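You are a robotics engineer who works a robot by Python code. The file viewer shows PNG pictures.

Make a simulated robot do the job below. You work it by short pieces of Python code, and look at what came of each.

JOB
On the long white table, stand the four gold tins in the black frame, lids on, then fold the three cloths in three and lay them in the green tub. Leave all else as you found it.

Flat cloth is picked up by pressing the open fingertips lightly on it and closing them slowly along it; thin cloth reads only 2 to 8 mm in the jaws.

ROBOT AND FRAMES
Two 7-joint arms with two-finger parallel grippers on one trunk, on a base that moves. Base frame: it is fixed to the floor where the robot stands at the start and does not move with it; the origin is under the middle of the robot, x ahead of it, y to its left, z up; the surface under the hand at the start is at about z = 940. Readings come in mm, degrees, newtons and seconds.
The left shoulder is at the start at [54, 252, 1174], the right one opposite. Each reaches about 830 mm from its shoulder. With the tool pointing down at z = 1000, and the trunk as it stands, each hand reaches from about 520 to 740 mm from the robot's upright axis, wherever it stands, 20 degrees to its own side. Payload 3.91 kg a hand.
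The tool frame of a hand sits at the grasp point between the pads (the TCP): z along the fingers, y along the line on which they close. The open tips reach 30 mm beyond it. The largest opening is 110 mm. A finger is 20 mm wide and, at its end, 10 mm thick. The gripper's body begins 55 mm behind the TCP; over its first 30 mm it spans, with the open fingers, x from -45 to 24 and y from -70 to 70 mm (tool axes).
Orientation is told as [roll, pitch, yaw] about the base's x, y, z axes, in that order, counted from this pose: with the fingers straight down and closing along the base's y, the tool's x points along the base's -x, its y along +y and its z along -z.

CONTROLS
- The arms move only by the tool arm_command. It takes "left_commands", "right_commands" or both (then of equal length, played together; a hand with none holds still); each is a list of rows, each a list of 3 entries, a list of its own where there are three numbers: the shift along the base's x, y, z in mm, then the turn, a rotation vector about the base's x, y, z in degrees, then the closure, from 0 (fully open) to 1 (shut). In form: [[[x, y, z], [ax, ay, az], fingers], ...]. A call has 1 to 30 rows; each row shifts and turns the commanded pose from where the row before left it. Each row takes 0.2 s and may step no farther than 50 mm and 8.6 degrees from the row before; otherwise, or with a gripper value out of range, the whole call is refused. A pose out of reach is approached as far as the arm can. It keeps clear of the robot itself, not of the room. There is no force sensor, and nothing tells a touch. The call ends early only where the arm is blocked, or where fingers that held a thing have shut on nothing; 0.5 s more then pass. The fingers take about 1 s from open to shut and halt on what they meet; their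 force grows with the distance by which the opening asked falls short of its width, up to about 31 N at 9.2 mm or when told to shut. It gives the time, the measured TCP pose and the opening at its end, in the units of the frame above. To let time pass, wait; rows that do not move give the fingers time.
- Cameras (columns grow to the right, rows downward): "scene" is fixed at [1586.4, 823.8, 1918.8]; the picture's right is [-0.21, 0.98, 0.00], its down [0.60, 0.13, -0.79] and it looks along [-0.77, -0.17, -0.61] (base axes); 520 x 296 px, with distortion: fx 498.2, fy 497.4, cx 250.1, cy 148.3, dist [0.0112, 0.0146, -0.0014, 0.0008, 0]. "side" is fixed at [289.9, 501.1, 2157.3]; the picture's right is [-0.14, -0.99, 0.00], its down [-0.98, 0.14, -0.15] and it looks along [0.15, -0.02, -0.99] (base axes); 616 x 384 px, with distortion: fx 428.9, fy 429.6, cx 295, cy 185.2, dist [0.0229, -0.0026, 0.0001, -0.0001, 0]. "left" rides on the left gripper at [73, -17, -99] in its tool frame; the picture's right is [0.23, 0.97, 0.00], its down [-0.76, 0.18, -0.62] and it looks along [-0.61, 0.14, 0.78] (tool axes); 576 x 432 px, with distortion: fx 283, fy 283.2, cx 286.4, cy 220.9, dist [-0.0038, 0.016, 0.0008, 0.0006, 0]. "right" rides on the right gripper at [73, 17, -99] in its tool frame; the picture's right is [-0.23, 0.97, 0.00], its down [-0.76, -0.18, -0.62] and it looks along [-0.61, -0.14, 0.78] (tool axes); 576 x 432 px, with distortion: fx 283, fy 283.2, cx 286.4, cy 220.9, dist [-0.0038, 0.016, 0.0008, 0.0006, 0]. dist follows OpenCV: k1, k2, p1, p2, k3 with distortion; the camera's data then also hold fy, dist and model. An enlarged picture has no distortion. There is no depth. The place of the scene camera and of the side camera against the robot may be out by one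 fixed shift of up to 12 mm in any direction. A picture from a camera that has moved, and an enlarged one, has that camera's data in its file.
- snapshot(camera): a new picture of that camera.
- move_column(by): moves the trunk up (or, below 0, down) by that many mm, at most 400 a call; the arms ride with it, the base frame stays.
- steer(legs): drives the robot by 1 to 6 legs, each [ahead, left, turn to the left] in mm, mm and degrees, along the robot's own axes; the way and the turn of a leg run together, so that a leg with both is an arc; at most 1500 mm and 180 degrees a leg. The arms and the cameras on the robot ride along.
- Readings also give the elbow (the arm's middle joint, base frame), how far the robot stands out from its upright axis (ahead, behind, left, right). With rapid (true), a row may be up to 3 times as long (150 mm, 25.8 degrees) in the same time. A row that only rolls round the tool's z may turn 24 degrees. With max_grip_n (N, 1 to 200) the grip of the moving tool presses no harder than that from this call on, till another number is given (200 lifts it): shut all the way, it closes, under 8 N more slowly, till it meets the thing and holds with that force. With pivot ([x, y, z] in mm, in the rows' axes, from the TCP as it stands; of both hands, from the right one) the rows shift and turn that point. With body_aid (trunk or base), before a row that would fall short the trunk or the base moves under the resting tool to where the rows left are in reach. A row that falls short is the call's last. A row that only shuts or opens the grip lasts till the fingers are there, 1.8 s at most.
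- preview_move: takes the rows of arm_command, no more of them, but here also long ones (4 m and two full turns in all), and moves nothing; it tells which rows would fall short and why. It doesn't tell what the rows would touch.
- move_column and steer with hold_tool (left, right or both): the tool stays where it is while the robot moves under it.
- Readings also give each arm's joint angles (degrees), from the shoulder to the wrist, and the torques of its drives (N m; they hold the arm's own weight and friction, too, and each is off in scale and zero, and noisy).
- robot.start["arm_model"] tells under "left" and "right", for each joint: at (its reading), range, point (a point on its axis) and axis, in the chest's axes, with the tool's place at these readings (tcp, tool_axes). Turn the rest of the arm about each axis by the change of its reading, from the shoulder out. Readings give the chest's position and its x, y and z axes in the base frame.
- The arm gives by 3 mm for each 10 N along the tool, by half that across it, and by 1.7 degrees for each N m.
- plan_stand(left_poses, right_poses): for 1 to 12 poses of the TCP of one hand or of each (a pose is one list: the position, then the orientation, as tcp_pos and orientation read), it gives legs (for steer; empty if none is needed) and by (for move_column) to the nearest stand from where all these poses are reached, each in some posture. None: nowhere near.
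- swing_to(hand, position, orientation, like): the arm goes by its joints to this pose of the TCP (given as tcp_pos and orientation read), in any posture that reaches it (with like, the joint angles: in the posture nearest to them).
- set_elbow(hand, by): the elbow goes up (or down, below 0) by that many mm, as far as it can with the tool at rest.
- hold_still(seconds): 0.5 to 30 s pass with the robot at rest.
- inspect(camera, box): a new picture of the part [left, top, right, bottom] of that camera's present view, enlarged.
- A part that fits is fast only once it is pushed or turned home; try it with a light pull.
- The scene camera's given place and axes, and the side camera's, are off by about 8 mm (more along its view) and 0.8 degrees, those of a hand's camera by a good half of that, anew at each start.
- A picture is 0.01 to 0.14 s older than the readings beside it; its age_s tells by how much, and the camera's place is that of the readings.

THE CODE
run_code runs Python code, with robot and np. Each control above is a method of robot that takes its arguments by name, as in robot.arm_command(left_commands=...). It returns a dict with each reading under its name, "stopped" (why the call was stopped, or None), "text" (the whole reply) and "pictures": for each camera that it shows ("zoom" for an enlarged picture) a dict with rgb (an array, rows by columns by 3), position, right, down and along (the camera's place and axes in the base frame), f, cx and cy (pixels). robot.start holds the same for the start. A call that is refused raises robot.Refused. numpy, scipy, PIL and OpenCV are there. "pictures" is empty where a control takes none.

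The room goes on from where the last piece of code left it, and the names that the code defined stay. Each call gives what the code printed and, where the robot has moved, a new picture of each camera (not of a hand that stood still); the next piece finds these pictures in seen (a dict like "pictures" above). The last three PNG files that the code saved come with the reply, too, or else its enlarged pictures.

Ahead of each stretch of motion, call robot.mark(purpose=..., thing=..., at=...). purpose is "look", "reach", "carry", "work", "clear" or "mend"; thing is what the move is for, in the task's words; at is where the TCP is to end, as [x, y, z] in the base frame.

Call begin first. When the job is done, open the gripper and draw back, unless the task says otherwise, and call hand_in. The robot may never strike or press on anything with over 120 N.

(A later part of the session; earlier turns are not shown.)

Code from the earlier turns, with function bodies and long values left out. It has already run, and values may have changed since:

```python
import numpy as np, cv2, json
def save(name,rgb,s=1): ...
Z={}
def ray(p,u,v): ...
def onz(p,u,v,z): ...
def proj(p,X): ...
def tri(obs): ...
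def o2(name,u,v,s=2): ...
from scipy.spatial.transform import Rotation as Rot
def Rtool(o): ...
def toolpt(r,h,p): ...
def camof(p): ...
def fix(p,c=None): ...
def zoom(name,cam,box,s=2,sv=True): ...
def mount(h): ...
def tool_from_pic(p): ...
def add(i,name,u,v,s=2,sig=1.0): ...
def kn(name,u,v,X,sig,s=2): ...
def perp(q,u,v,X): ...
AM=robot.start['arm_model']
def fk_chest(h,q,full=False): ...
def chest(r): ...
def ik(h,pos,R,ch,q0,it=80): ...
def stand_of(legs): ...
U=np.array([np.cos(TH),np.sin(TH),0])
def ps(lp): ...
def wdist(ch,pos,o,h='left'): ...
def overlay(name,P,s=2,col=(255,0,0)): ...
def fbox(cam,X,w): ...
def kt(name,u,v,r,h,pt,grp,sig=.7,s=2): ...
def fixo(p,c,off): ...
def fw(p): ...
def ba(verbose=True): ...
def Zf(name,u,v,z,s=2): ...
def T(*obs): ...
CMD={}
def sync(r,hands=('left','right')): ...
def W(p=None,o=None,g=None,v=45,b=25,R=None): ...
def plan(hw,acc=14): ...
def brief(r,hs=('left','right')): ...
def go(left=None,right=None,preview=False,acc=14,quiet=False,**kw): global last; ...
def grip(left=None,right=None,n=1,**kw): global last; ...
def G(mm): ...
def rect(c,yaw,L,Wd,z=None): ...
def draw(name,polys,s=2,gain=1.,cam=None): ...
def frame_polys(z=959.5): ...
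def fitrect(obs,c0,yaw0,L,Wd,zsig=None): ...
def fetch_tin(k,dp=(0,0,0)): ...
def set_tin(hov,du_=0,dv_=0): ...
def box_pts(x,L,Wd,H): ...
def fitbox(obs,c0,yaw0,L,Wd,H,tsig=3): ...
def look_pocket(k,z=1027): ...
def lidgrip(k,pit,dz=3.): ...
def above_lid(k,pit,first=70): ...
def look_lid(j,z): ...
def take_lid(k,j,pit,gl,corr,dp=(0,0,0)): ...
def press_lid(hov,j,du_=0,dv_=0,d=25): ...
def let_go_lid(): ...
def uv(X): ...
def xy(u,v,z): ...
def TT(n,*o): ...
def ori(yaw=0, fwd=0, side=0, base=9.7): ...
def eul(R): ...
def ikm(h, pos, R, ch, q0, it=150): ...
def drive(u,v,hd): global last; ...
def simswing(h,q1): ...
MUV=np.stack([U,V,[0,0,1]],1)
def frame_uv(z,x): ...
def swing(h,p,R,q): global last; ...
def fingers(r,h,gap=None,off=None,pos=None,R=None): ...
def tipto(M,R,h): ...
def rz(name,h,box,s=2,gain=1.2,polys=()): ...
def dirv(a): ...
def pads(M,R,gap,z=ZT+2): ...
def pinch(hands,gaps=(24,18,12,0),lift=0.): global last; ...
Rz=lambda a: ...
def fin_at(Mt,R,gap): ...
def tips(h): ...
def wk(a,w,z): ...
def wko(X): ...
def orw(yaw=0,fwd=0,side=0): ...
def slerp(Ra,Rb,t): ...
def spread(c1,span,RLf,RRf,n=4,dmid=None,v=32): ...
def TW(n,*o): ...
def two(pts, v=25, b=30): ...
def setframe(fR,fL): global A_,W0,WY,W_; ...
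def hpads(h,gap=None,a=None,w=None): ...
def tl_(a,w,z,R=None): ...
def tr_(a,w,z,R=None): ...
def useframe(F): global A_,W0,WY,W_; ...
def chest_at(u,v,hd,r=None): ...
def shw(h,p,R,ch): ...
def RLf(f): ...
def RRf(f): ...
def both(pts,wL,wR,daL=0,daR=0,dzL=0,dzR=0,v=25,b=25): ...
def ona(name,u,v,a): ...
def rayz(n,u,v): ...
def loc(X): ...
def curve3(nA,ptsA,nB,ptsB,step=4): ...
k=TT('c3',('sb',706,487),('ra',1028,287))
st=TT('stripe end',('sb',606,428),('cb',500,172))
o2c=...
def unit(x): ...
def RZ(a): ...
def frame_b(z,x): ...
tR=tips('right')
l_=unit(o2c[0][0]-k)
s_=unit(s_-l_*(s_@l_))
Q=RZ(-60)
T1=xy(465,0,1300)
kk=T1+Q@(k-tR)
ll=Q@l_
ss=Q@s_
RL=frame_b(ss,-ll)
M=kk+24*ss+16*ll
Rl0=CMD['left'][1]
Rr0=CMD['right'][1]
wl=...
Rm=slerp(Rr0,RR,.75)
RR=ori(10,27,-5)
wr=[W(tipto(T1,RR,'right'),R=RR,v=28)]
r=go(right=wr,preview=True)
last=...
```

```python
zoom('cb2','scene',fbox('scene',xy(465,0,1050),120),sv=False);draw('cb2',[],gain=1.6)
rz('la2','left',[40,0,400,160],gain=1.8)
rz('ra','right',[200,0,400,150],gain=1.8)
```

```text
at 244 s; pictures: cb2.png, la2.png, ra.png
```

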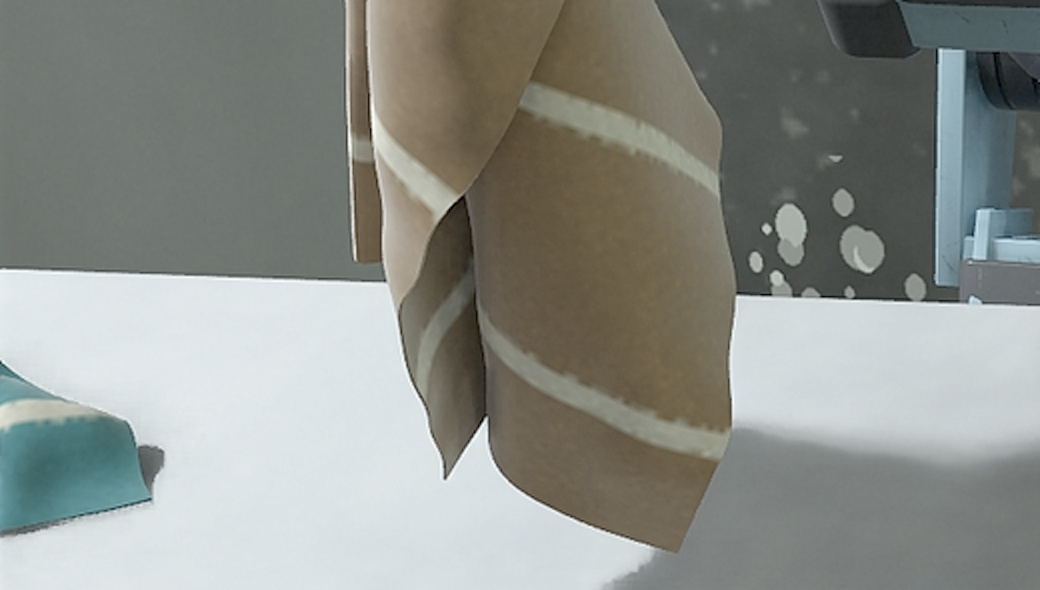

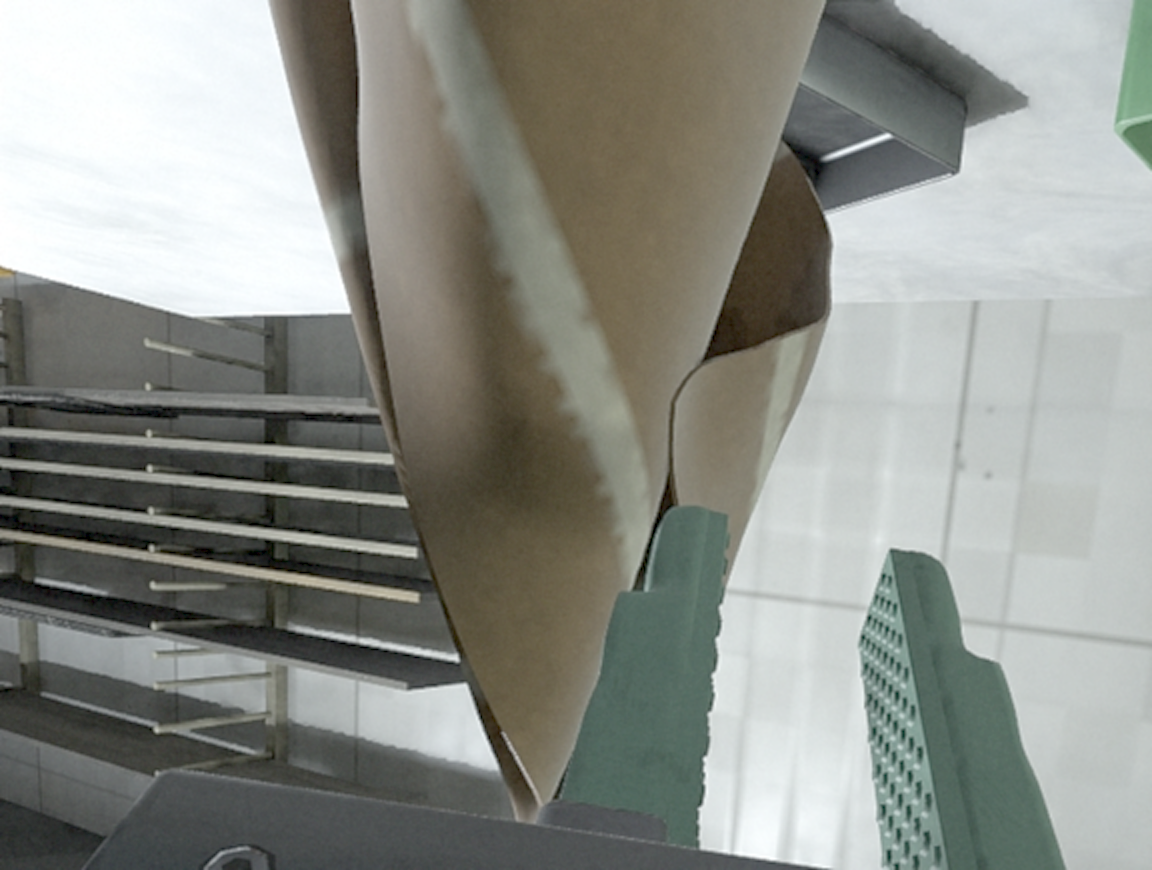

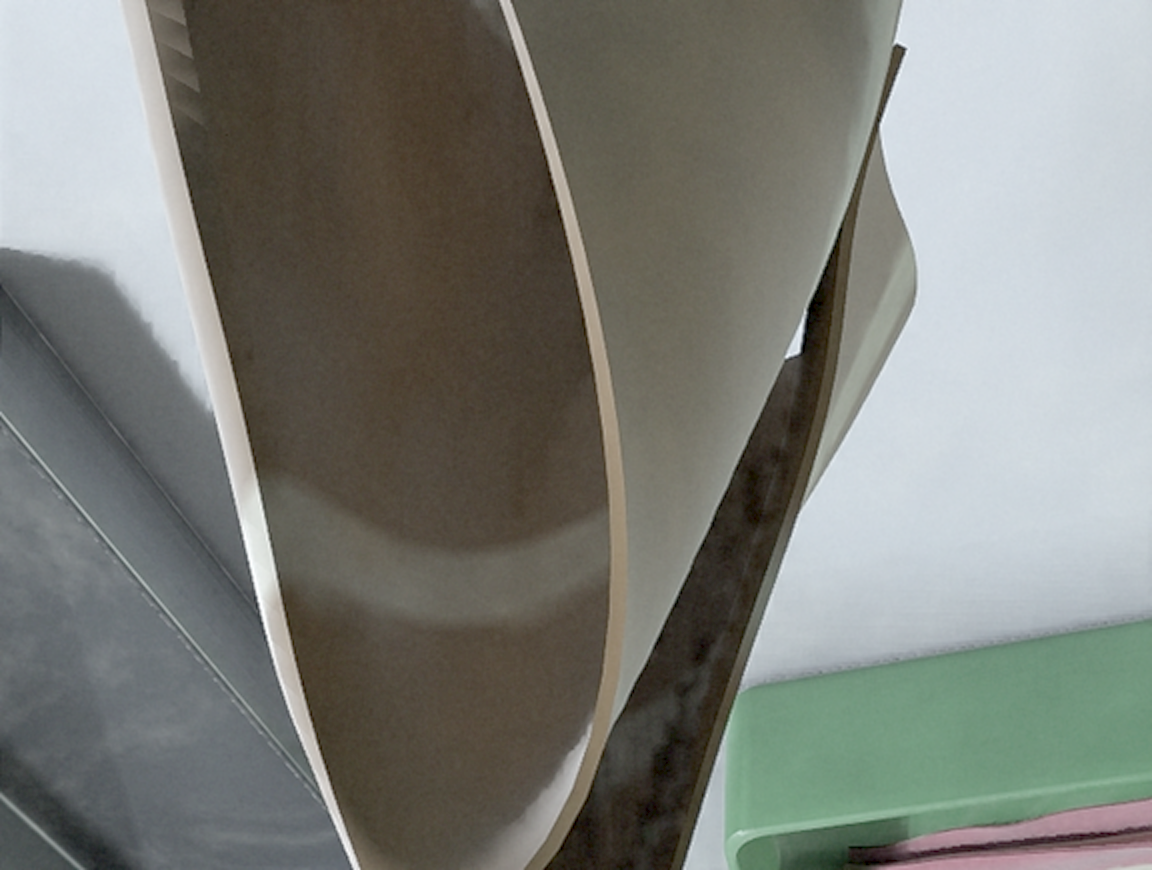

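```python
oh=curve3('ra',[(600,750),(620,550),(600,350),(560,160),(505,0)],'la',[(275,790),(240,700),(185,590),(130,470),(108,330),(88,200),(78,80),(78,0)])
TT('diag',('cb2',680,551),('sb',295,515));TT('diag stripe',('cb2',724,445),('sb',312,547));TT('kink',('cb2',720,185),('sb',530,688))
zoom('sb2','side',fbox('side',xy(420,20,1080),110),sv=False);draw('sb2',[],gain=1.7)
print(uv(fw(Z['la'])['position']),uv(fw(Z['ra'])['position']))
```

```text
(600, 750) [([428.9, 10.2, 1300.9], [275.0, 790.0], 0.1)]
(620, 550) [([421.9, 11.0, 1289.6], [258.0, 745.0], 0.1)]
(600, 350) [([416.2, 9.2, 1277.5], [235.0, 690.0], 0.3)]
(560, 160) [([410.9, 5.9, 1265.5], [204.0, 629.0], 0.2)]
(505, 0) [([407.1, 1.6, 1254.2], [175.0, 568.0], 0.2)]
diag [459.4 130.7 943.6] uv [474.8  51.5 943.6] [7.5, 7.5]
diag stripe [442.5 142.9 983. ] uv [460.3  66.3 983. ] [3.6, 3.6]
kink [ 383.9  120.  1057.7] uv [ 398.6   53.6 1057.7] [3.5, 3.5]
[ 272.5  140.7 1236.8] [ 340.4   11.5 1380.4]
at 244 s; pictures: sb2.png
```

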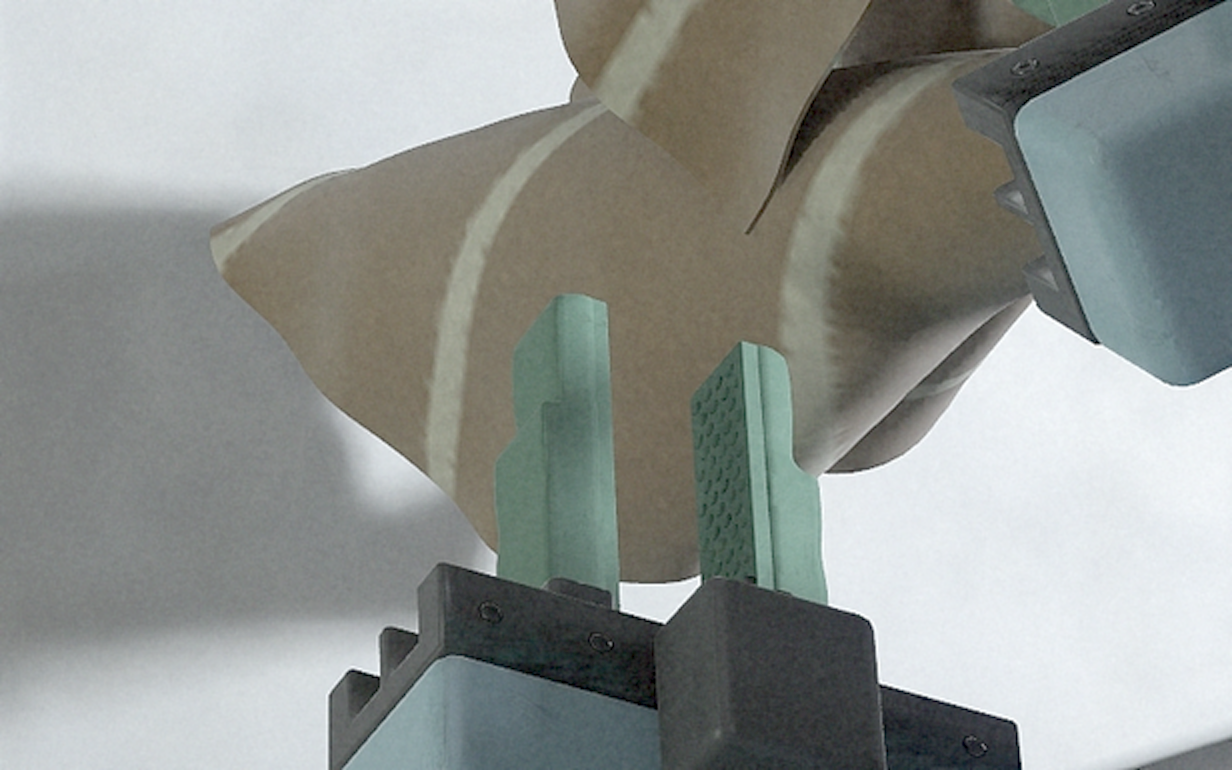

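```python
oc=curve3('sb',[(935,145),(905,195),(880,240),(855,285),(830,330),(812,370),(797,410),(770,465)],'ra',[(672,868),(700,790),(740,690),(775,590),(800,510),(822,430),(835,360),(843,280),(852,220),(880,120),(900,47)])
print('short edge');os_=curve3('sb',[(770,465),(720,420),(655,372),(615,335)],'la',[(430,350),(452,320),(500,303),(540,290),(572,278),(580,250),(575,200),(555,150),(530,100)])
print('stripe1 body');ob=curve3('sb',[(930,300),(890,330),(855,380),(832,440),(830,510),(840,570)],'la',[(385,520),(385,450),(362,380),(320,300),(280,200),(240,100),(205,0)])
ob2=curve3('sb',[(930,300),(890,330),(855,380),(832,440),(830,510),(840,570)],'cb',[(385,122),(415,145),(445,168),(480,195)])
print(uv(tips('left')),MUV.T@CMD['left'][1])
```

```text
(935, 145) [([476.0, 9.8, 1280.7], [672.0, 868.0], 9.2)]
(905, 195) [([469.9, 14.3, 1280.9], [672.0, 868.0], 3.3)]
(880, 240) [([463.8, 18.3, 1277.6], [690.0, 819.0], 0.0)]
(855, 285) [([456.9, 22.6, 1267.5], [742.0, 685.0], 0.1)]
(830, 330) [([449.9, 26.5, 1256.3], [792.0, 537.0], 0.1)]
(812, 370) [([443.3, 29.1, 1245.9], [829.0, 394.0], 0.1)]
(797, 410) [([436.5, 30.3, 1233.6], [850.0, 231.0], 0.1)]
(770, 465) [([427.9, 34.4, 1220.4], [899.0, 50.0], 1.2)]
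short edge
(770, 465) [([429.5, 35.3, 1210.9], [430.0, 350.0], 4.3)]
(720, 420) [([441.8, 35.5, 1203.9], [444.0, 331.0], 0.3)]
(655, 372) [([458.6, 42.3, 1193.8], [519.0, 297.0], 0.1)]
(615, 335) [([470.7, 45.8, 1187.9], [560.0, 282.0], 0.3)]
stripe1 body
(930, 300) [([463.6, -57.8, 1125.2], [206.0, 3.0], 3.8)]
(890, 330) [([457.0, -46.3, 1129.2], [206.0, 3.0], 0.2)]
(855, 380) [([444.0, -14.2, 1170.2], [266.0, 164.0], 0.1)]
(832, 440) [([430.7, 2.5, 1183.1], [282.0, 205.0], 0.0)]
(830, 510) [([415.8, -2.6, 1156.5], [213.0, 22.0], 0.0)]
(840, 570) [([402.4, 5.2, 1160.9], [206.0, 3.0], 3.1)]
(930, 300) [([448.1, 10.5, 1265.1], [385.0, 122.0], 3.6)]
(890, 330) [([445.5, 15.1, 1260.3], [391.0, 127.0], 0.4)]
(855, 380) [([438.0, 20.9, 1247.9], [420.0, 149.0], 0.5)]
(832, 440) [([427.4, 25.1, 1233.7], [448.0, 171.0], 0.1)]
(830, 510) [([412.7, 25.3, 1219.9], [467.0, 185.0], 0.1)]
(840, 570) [([399.1, 23.2, 1209.4], [477.0, 193.0], 0.4)]
[ 415.4   74.9 1243.3] [[-0.3  0.5  0.8]
 [ 0.3  0.8 -0.4]
 [-0.9  0.1 -0.5]]
at 244 s; pictures: none, as the robot has not moved
```

```python
T2=xy(520,95,1185);dT=T2-T1
RL2=frame_uv([0.62,-0.62,-0.48],[-0.3,0.3,-0.9])
tl0=tips('left');TL2=T2+xy(-75,105,-45)
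wr=[W(tipto(T1+dT*.5+[0,0,-12],RR,'right'),R=RR,v=24,b=30),W(tipto(T2,RR,'right'),R=RR,v=24)]
Rm=slerp(CMD['left'][1],RL2,.6)
wl=[W(tipto(tl0+(TL2-tl0)*.58,Rm,'left'),R=Rm,v=30,b=30),W(tipto(TL2,RL2,'left'),R=RL2,v=30)]
r=go(left=wl,right=wr,preview=True)
if 'short' not in r['text']:
    robot.mark(purpose='carry',thing='brown cloth',at=wr[-1]['p'].tolist())
    go(left=wl,right=wr)
    C=T2+[0,0,-80]
    rz('la','left',[130,20,470,275],gain=1.6)
    zoom('sb','side',fbox('side',C,130),sv=False);draw('sb',[],gain=1.6)
    zoom('cb','scene',fbox('scene',C,150),sv=False);draw('cb',[],gain=1.6)
```

```text
9 rows: every row is in reach
9 rows
t 246.5 stopped None chest [-47.3, 126.2, 1182.6]
  left [384.7, 287.7, 1160.1] [0.2, -61.4, -35.2] gap 25.9 err [-0.2 -0.7  0.9] q [120.4, 52.0, -83.2, 129.4, 60.8, -48.1, 47.7] elb [110.0, 656.1, 1208.1]
  right [481.2, 179.9, 1210.4] [-10.5, -25.4, 23.5] gap 1.8 err [-0.6  0.4  0.3] q [145.1, 12.2, -99.5, 81.2, 94.8, -86.5, 55.8] elb [298.9, -111.9, 1348.0]
at 247 s; pictures: scene, right, left, side, la.png, sb.png, cb.png
```

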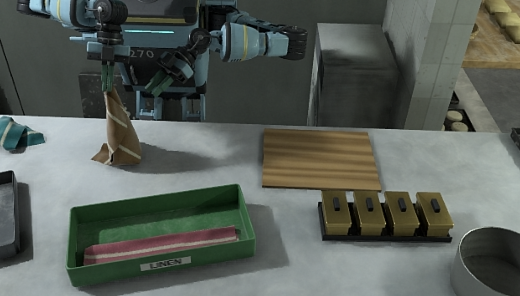

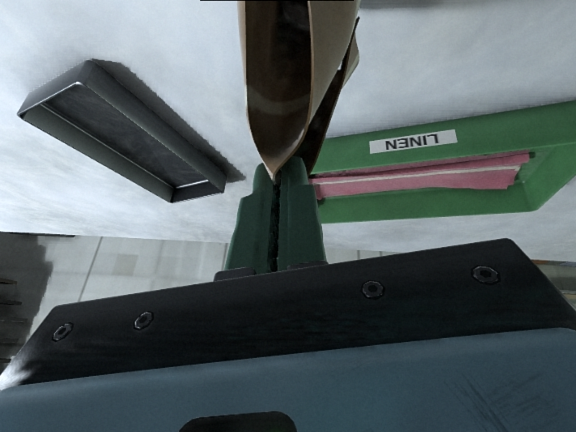

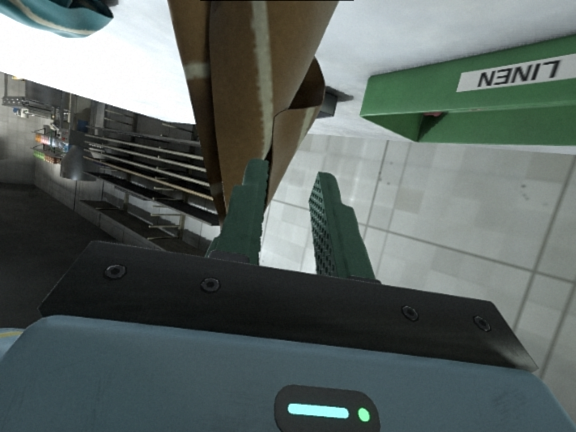

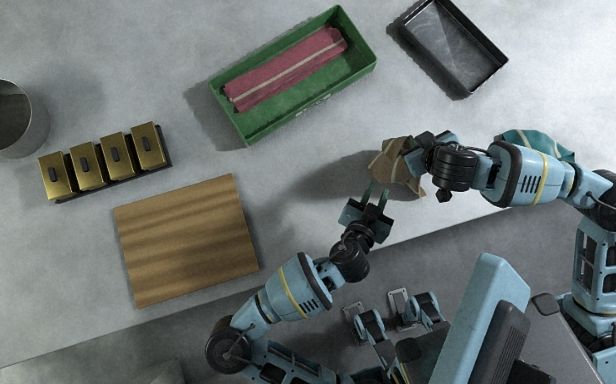

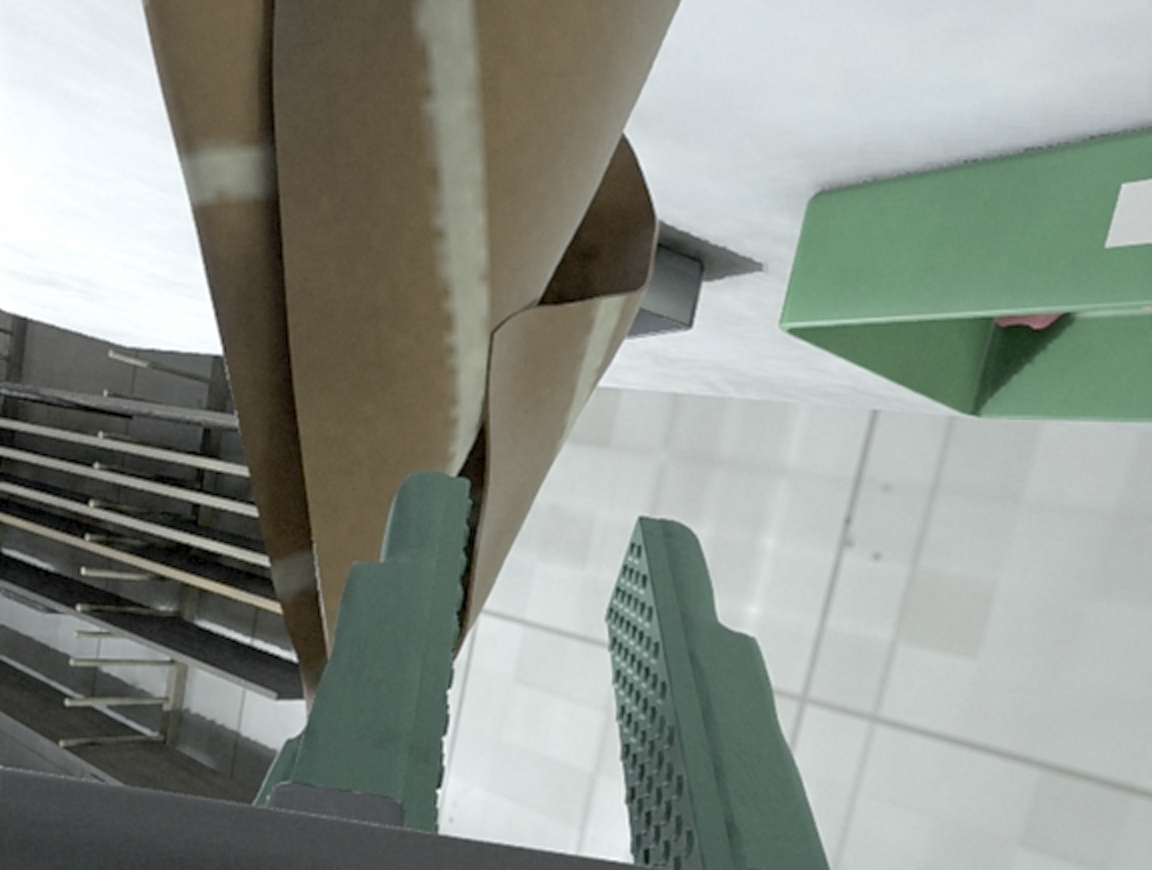

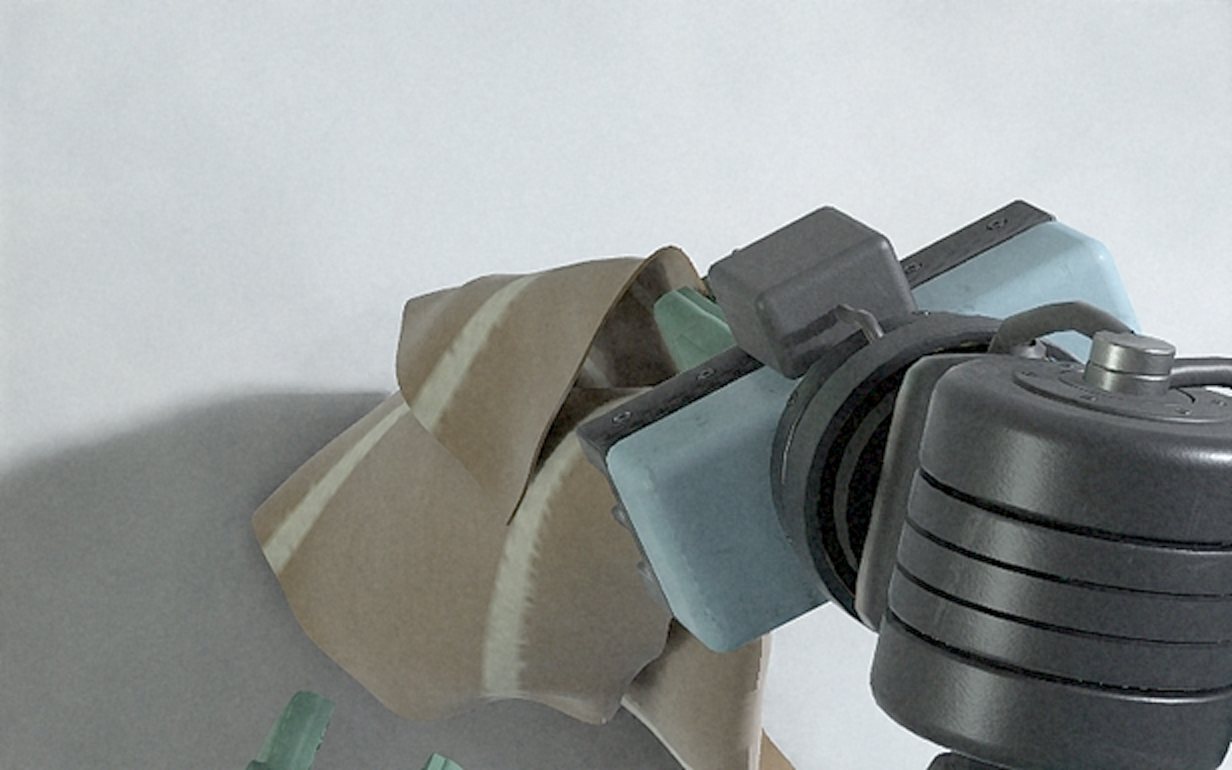

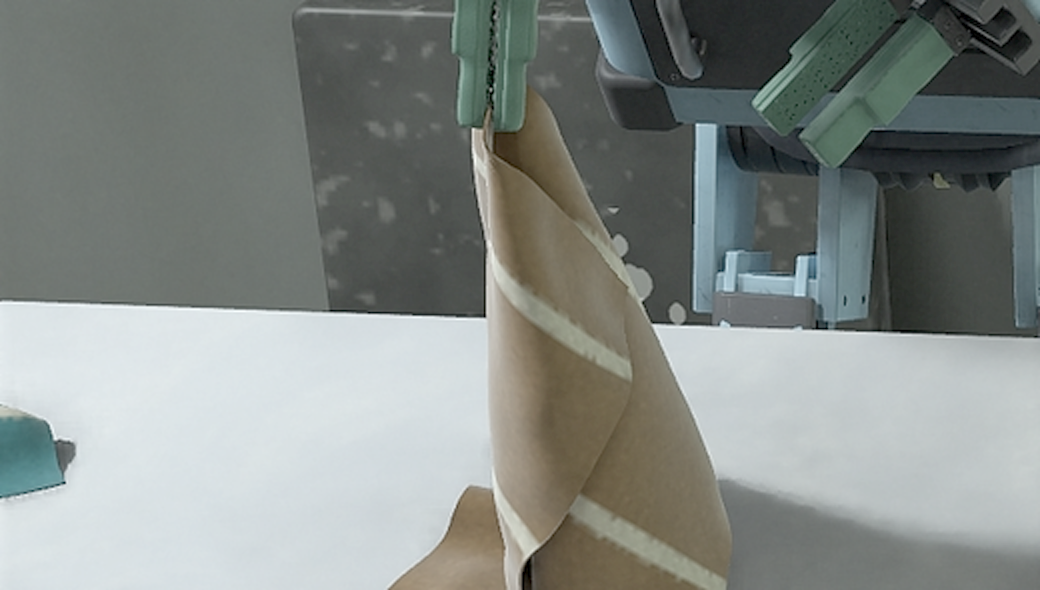

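```python
ch=chest(last)
for phi,f,yr,tg in[(-55,38,95,(500,60,1200)),(-55,42,100,(500,40,1200)),(-50,40,100,(510,60,1220)),(-60,40,100,(490,30,1200))]:
    R=RZ(phi)@ori(yr,f,0);print(phi,f,yr,tg,shw('right',tipto(xy(*tg),R,'right'),R,ch),'rise',np.degrees(np.arcsin(-R[2,0])).round(),'hem-axis',np.degrees(np.arcsin(R[2,1])).round())
print(np.degrees(np.arcsin(-RR[2,0])),np.degrees(np.arcsin(RR[2,1])))
```

```text
-55 38 95 (500, 60, 1200) ([151, 1, -110, 72, 98, -104, 20], np.float64(0.0), [275, -50, 1371]) rise -3.0 hem-axis -38.0
-55 42 100 (500, 40, 1200) ([152, 3, -111, 77, 95, -104, 16], np.float64(0.0), [275, -63, 1375]) rise -7.0 hem-axis -41.0
-50 40 100 (510, 60, 1220) ([151, 1, -108, 71, 94, -104, 9], np.float64(0.0), [273, -53, 1375]) rise -6.0 hem-axis -39.0
-60 40 100 (490, 30, 1200) ([152, 3, -112, 77, 99, -105, 20], np.float64(0.0), [273, -67, 1379]) rise -6.0 hem-axis -39.0
25.483909372044202 -9.46042264020529
at 247 s; pictures: none, as the robot has not moved
```

```python
RR=RZ(-55)@ori(100,42,0);T2=xy(510,65,1215)
wr=[W(tipto(T2,RR,'right'),R=RR,v=32)]
r=go(right=wr,preview=True)
if 'short' not in r['text']:
    robot.mark(purpose='carry',thing='brown cloth',at=wr[-1]['p'].tolist())
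    go(right=wr)
    C=T2+[0,0,-80]
    rz('la','left',[130,20,470,275],gain=1.6)
    zoom('sb','side',fbox('side',C,130),sv=False);draw('sb',[],gain=1.6)
    rz('ra','right',[250,0,576,245],gain=1.6)
    zoom('cb','scene',fbox('scene',C,150),sv=False)
```

```text
11 rows: every row is in reach
11 rows
t 249.7 stopped None chest [-47.5, 126.3, 1183.1]
  right [476.5, 163.1, 1236.6] [-41.7, 6.9, 52.4] gap 1.8 err [-0.2  0.6  0.8] q [149.2, -2.0, -108.1, 67.7, 92.4, -107.4, 12.3] elb [274.0, -33.9, 1365.1]
at 250 s; pictures: scene, right, side, la.png, sb.png, ra.png
```

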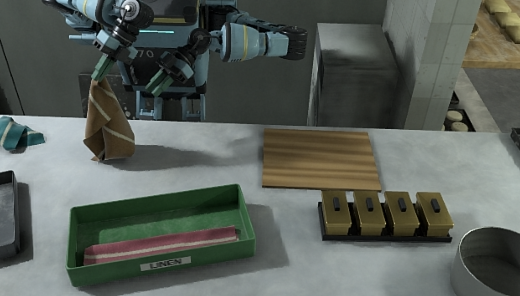

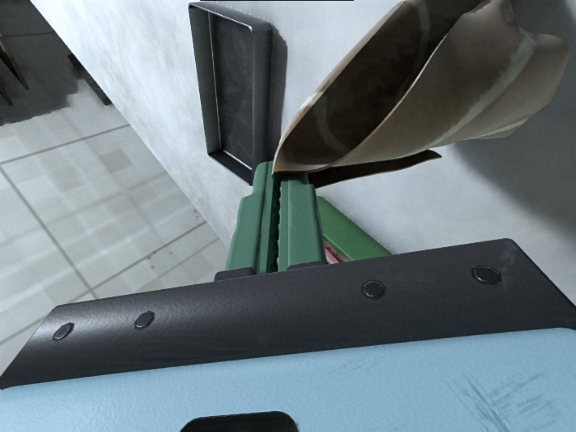

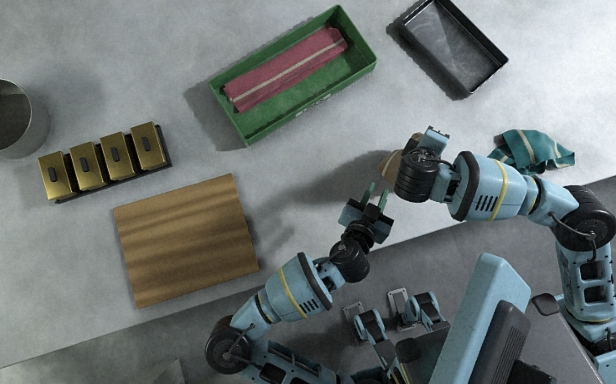

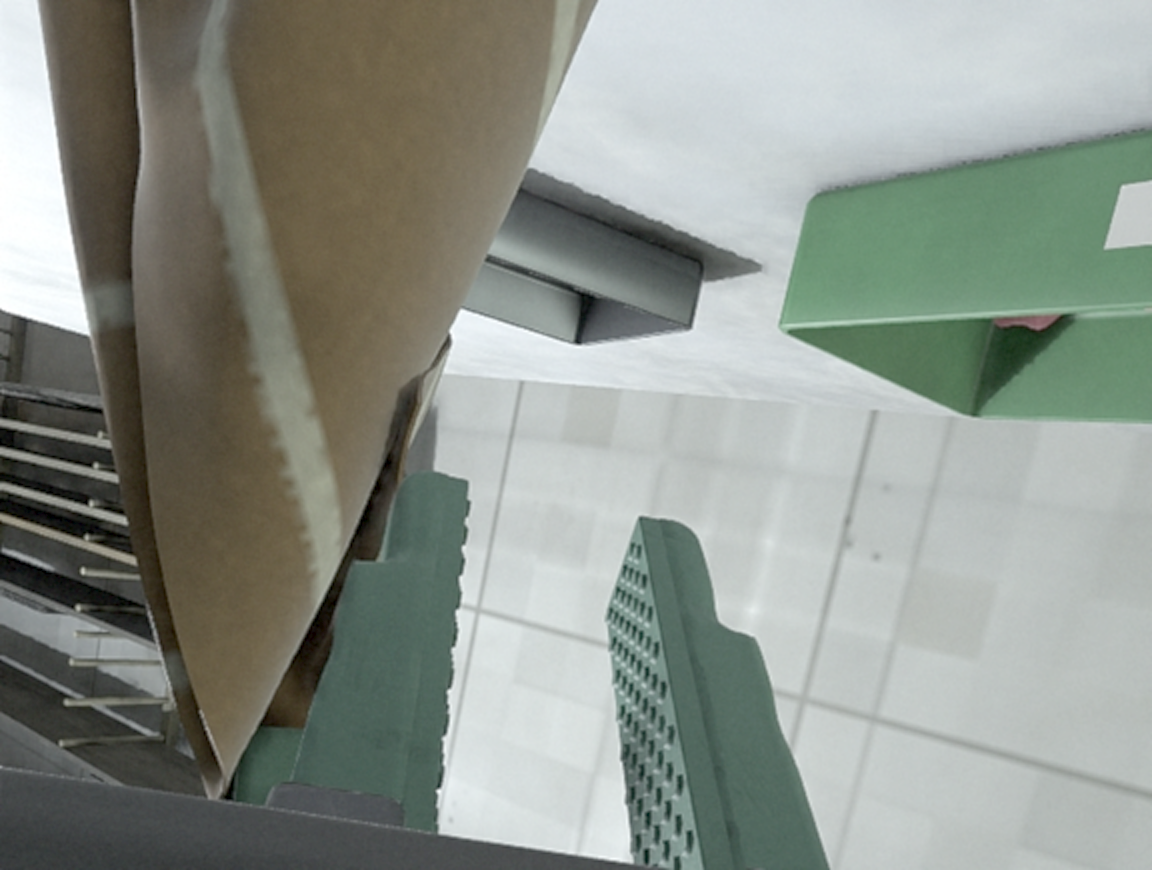

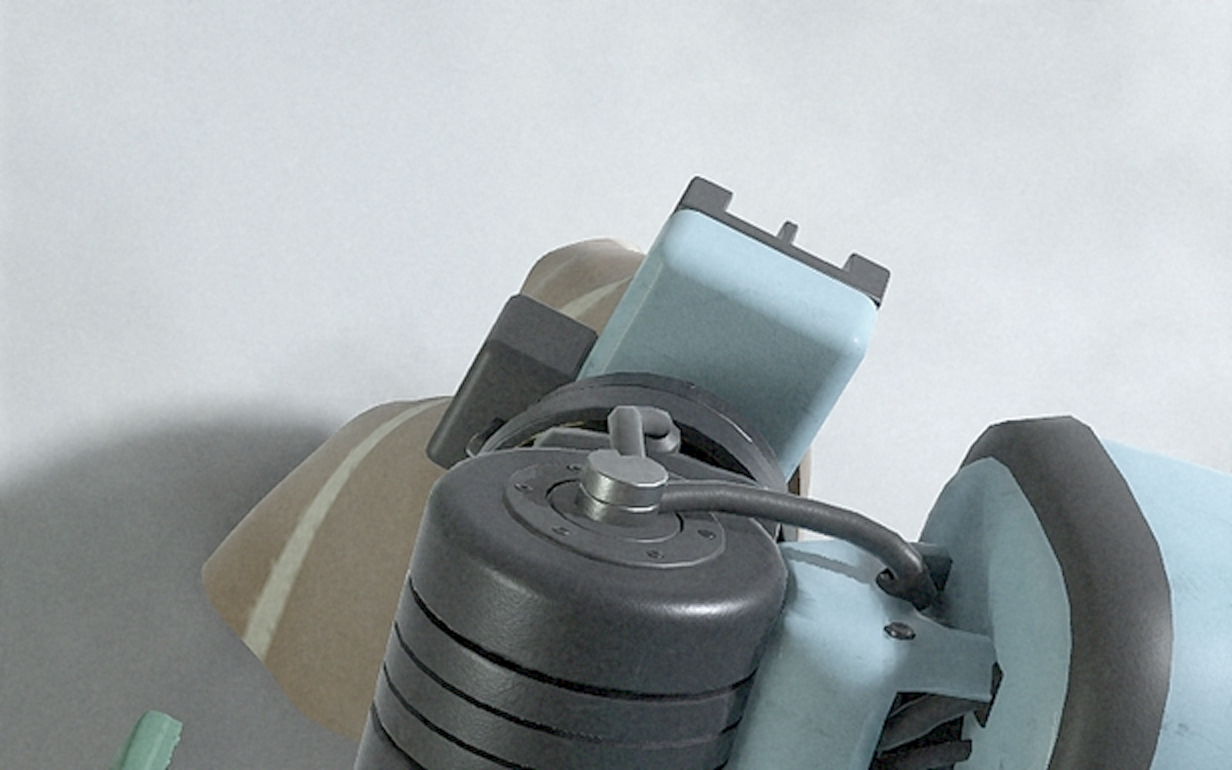

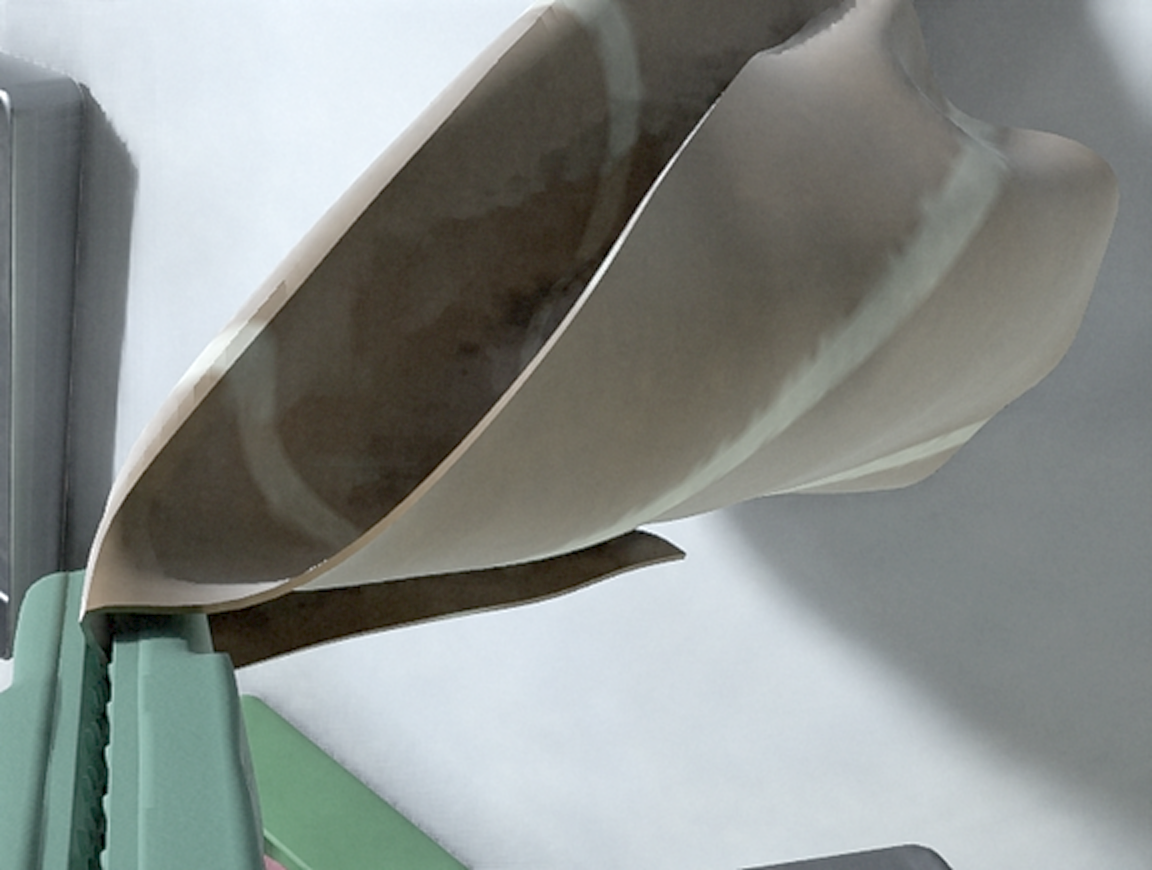

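```python
rz('lb','left',[195,90,315,180],gain=2.0)
zoom('cb','scene',fbox('scene',T2+[0,0,-60],80),sv=False);draw('cb',[],gain=1.8)
rz('rb','right',[330,110,470,215],gain=2.0)
```

```text
at 250 s; pictures: lb.png, cb.png, rb.png
```

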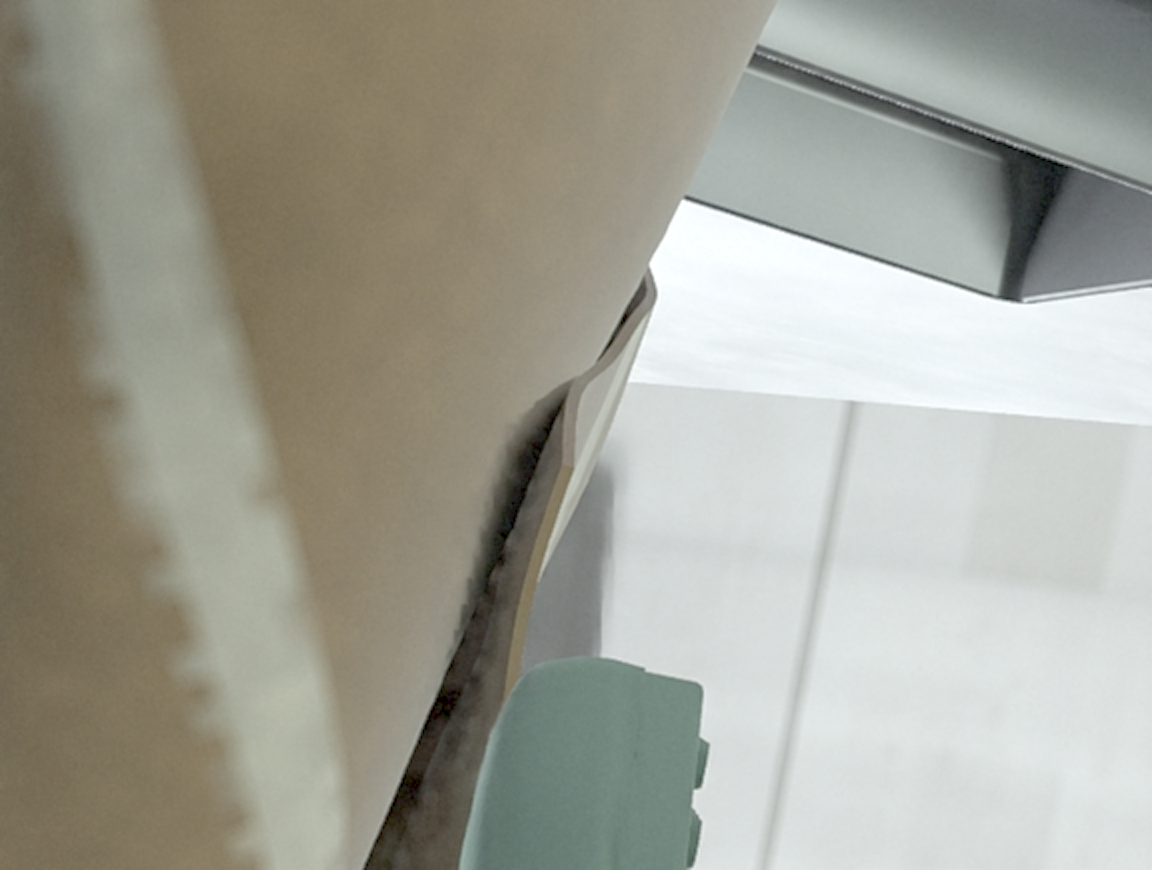

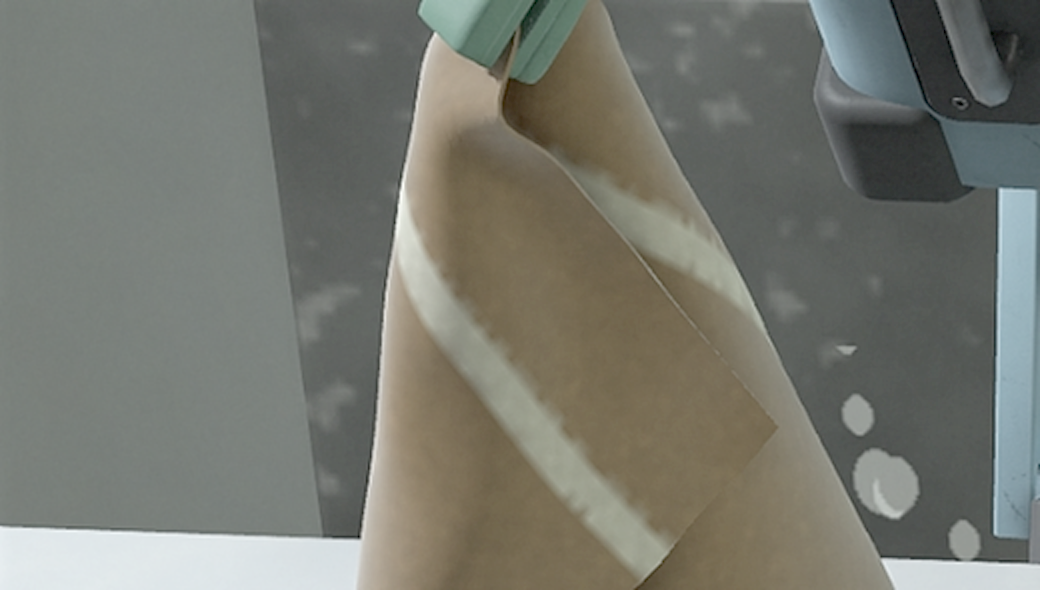

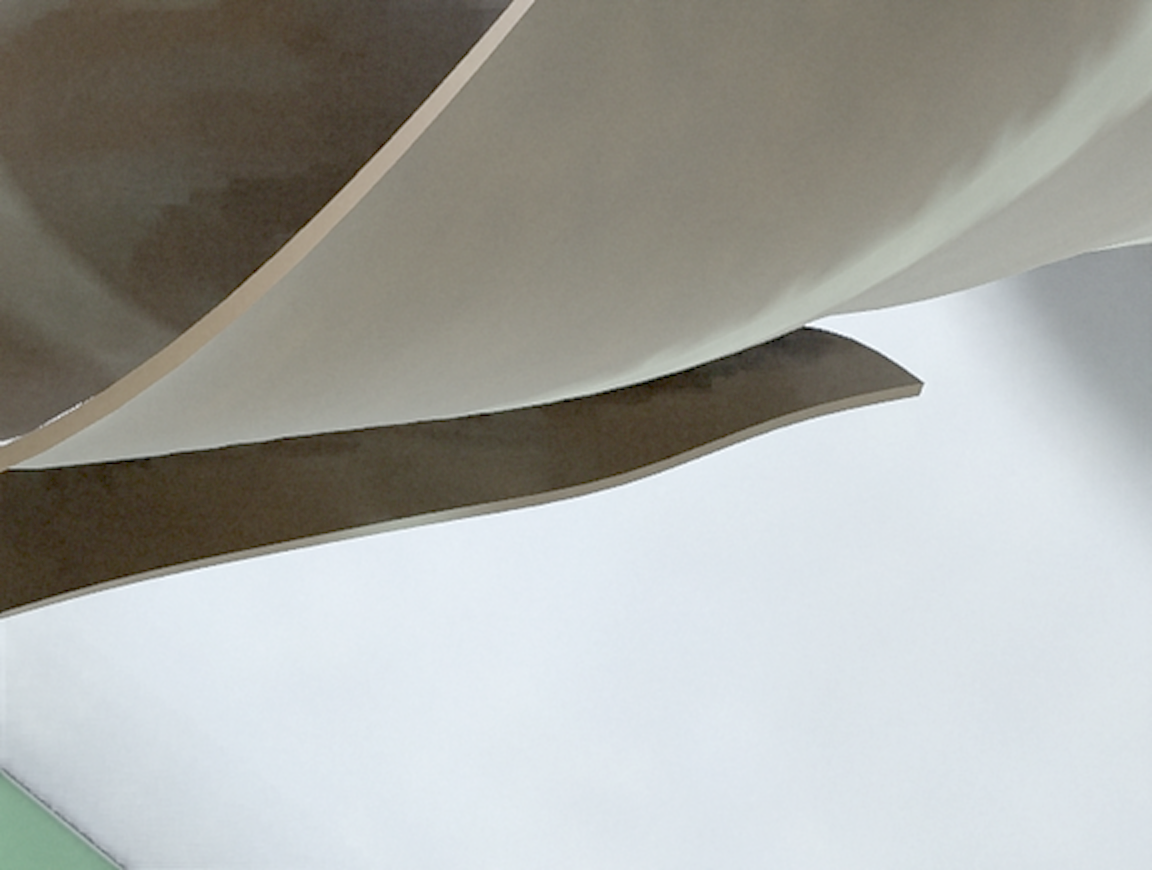

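```python
k=TT('corner',('lb',568,462),('cb',779,427),('rb',921,388))
oh=curve3('cb',[(750,393),(715,350),(680,305),(640,258),(600,208)],'rb',[(921,388),(850,400),(770,425),(690,457),(600,488),(480,508),(380,526),(200,565),(0,612)])
os_=curve3('cb',[(755,455),(725,488),(690,528),(660,565)],'lb',[(568,462),(570,410),(578,382),(600,362),(625,332),(650,300),(652,280)])
pts=np.array([k]+[x[0] for x in oh[:3]]+[x[0] for x in os_[:2]])
l_=unit(oh[2][0]-k);s_=unit(os_[2][0]-k);s_=unit(s_-l_*(s_@l_));n_=np.cross(s_,l_)
if n_@U<0: n_=-n_
print('l',(MUV.T@l_).round(2),'s',(MUV.T@s_).round(2),'n',(MUV.T@n_).round(2))
def loc(X): return np.array([(X-k)@s_,(X-k)@l_,(X-k)@n_]).round(1)
print([loc(x[0]).tolist() for x in oh],[loc(x[0]).tolist() for x in os_])
def sil(name,pp):
    for u,v in pp:
        o,d=rayz(name,u,v);print(name,u,v,[loc(o+d*((sv-(o-k)@s_)/(d@s_))).tolist() for sv in(-20,0,20,40)])
sil('lb',[(560,420),(500,550),(450,670),(400,780)]);sil('rb',[(1000,280),(830,318),(700,360),(550,400),(400,422)])
ob=curve3('cb',[(600,195),(650,225),(700,255),(735,290)],'rb',[(480,412),(600,385),(700,345),(800,300),(900,235),(1000,170),(1100,80)])
print([[loc(y).tolist() for y in x] for x in ob])
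```

```text
corner [ 469.4  195.5 1111.3] uv [ 495.6  113.6 1111.3] [0.2, 1.3, 1.2]
(750, 393) [([495.5, 109.6, 1120.4], [862.0, 398.0], 0.1)]
(715, 350) [([499.8, 104.7, 1134.7], [703.0, 452.0], 0.0)]
(680, 305) [([502.9, 99.7, 1148.6], [550.0, 496.0], 0.0)]
(640, 258) [([505.3, 93.5, 1162.3], [384.0, 525.0], 0.1)]
(600, 208) [([507.9, 87.5, 1176.8], [205.0, 564.0], 0.1)]
(755, 455) [([498.9, 109.2, 1105.6], [572.0, 402.0], 0.1)]
(725, 488) [([506.2, 103.4, 1101.1], [592.0, 369.0], 0.1)]
(690, 528) [([515.6, 96.9, 1096.0], [621.0, 337.0], 0.0)]
(660, 565) [([523.8, 91.2, 1091.3], [644.0, 308.0], 0.2)]
l [ 0.2 -0.3  0.9] s [ 0.7 -0.6 -0.4] n [0.7 0.7 0.1]
[[-1.0, 9.7, -1.8], [-0.2, 25.3, -0.4], [-0.0, 40.4, 0.0], [0.5, 55.7, -1.0], [0.6, 71.5, -1.5]] [[7.0, -3.2, -1.6], [17.4, -4.0, -1.2], [29.8, -4.8, 0.0], [40.7, -5.7, 1.0]]
lb 560 420 [[-20.0, -8.7, -0.9], [0.0, -3.2, -1.9], [20.0, 2.3, -2.9], [40.0, 7.8, -3.9]]
lb 500 550 [[-20.0, 3.2, -2.6], [0.0, 9.8, -3.8], [20.0, 16.3, -4.9], [40.0, 22.9, -6.1]]
lb 450 670 [[-20.0, 14.6, -3.8], [0.0, 22.2, -5.1], [20.0, 29.7, -6.4], [40.0, 37.3, -7.7]]
lb 400 780 [[-20.0, 25.6, -5.4], [-0.0, 34.2, -6.8], [20.0, 42.8, -8.2], [40.0, 51.3, -9.6]]
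rb 1000 280 [[-20.0, 21.6, -15.3], [0.0, -5.6, -8.1], [20.0, -32.9, -1.0], [40.0, -60.1, 6.2]]
rb 830 318 [[-20.0, 37.4, -15.6], [-0.0, 13.1, -8.4], [20.0, -11.3, -1.3], [40.0, -35.6, 5.9]]
rb 700 360 [[-20.0, 48.6, -14.9], [-0.0, 26.4, -7.6], [20.0, 4.1, -0.3], [40.0, -18.1, 6.9]]
rb 550 400 [[-20.0, 61.0, -14.7], [-0.0, 41.0, -7.4], [20.0, 21.1, -0.1], [40.0, 1.1, 7.2]]
rb 400 422 [[-20.0, 72.8, -15.6], [-0.0, 55.0, -8.5], [20.0, 37.2, -1.3], [40.0, 19.4, 5.8]]
(600, 195) [([490.7, 87.1, 1169.4], [480.0, 412.0], 5.2)]
(650, 225) [([492.3, 92.3, 1163.0], [492.0, 409.0], 0.0)]
(700, 255) [([482.5, 99.1, 1149.2], [752.0, 321.0], 0.0)]
(735, 290) [([471.3, 101.8, 1132.8], [1007.0, 164.0], 0.0)]
[[[-8.4, 61.8, -14.6]], [[-8.2, 54.3, -10.7]], [[-14.1, 37.5, -14.5]], [[-17.7, 19.5, -22.4]]]
at 250 s; pictures: none, as the robot has not moved
```

```python
zL=unit(s_+0.2*n_);RL=frame_b(zL,-l_);yn=RL[:,1]*np.sign(RL[:,1]@n_)
def Mof(s,l,n,gap=20): return k+s*s_+l*l_+n*n_+gap/2*yn   # n: inner face of the inner finger's tip
wl=[W(tipto(Mof(-40,24,-6),RL,'left'),R=RL,g=G(20),v=28,b=15),W(tipto(Mof(-9,24,-5),RL,'left'),R=RL,v=10)]
r=go(left=wl,preview=True)
if 'short' not in r['text']:
    robot.mark(purpose='reach',thing='brown cloth',at=wl[-1]['p'].tolist())
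    go(left=wl)
    rz('lb','left',[195,100,355,220],gain=2.0);rz('rb','right',[340,90,520,225],gain=2.0)
    zoom('cb','scene',fbox('scene',T2+[0,0,-40],130),sv=False);draw('cb',[],gain=1.8)
```

```text
8 rows: every row is in reach
8 rows
t 252.3 stopped None chest [-46.7, 126.5, 1181.3]
  left [443.6, 207.4, 1153.6] [30.8, -67.3, -52.5] gap 19.9 err [-0.2 -0.6  0.8] q [117.8, 30.1, -87.0, 121.6, 29.1, -65.0, 65.6] elb [203.2, 567.2, 1201.1]
at 253 s; pictures: scene, left, side, lb.png, rb.png, cb.png
```

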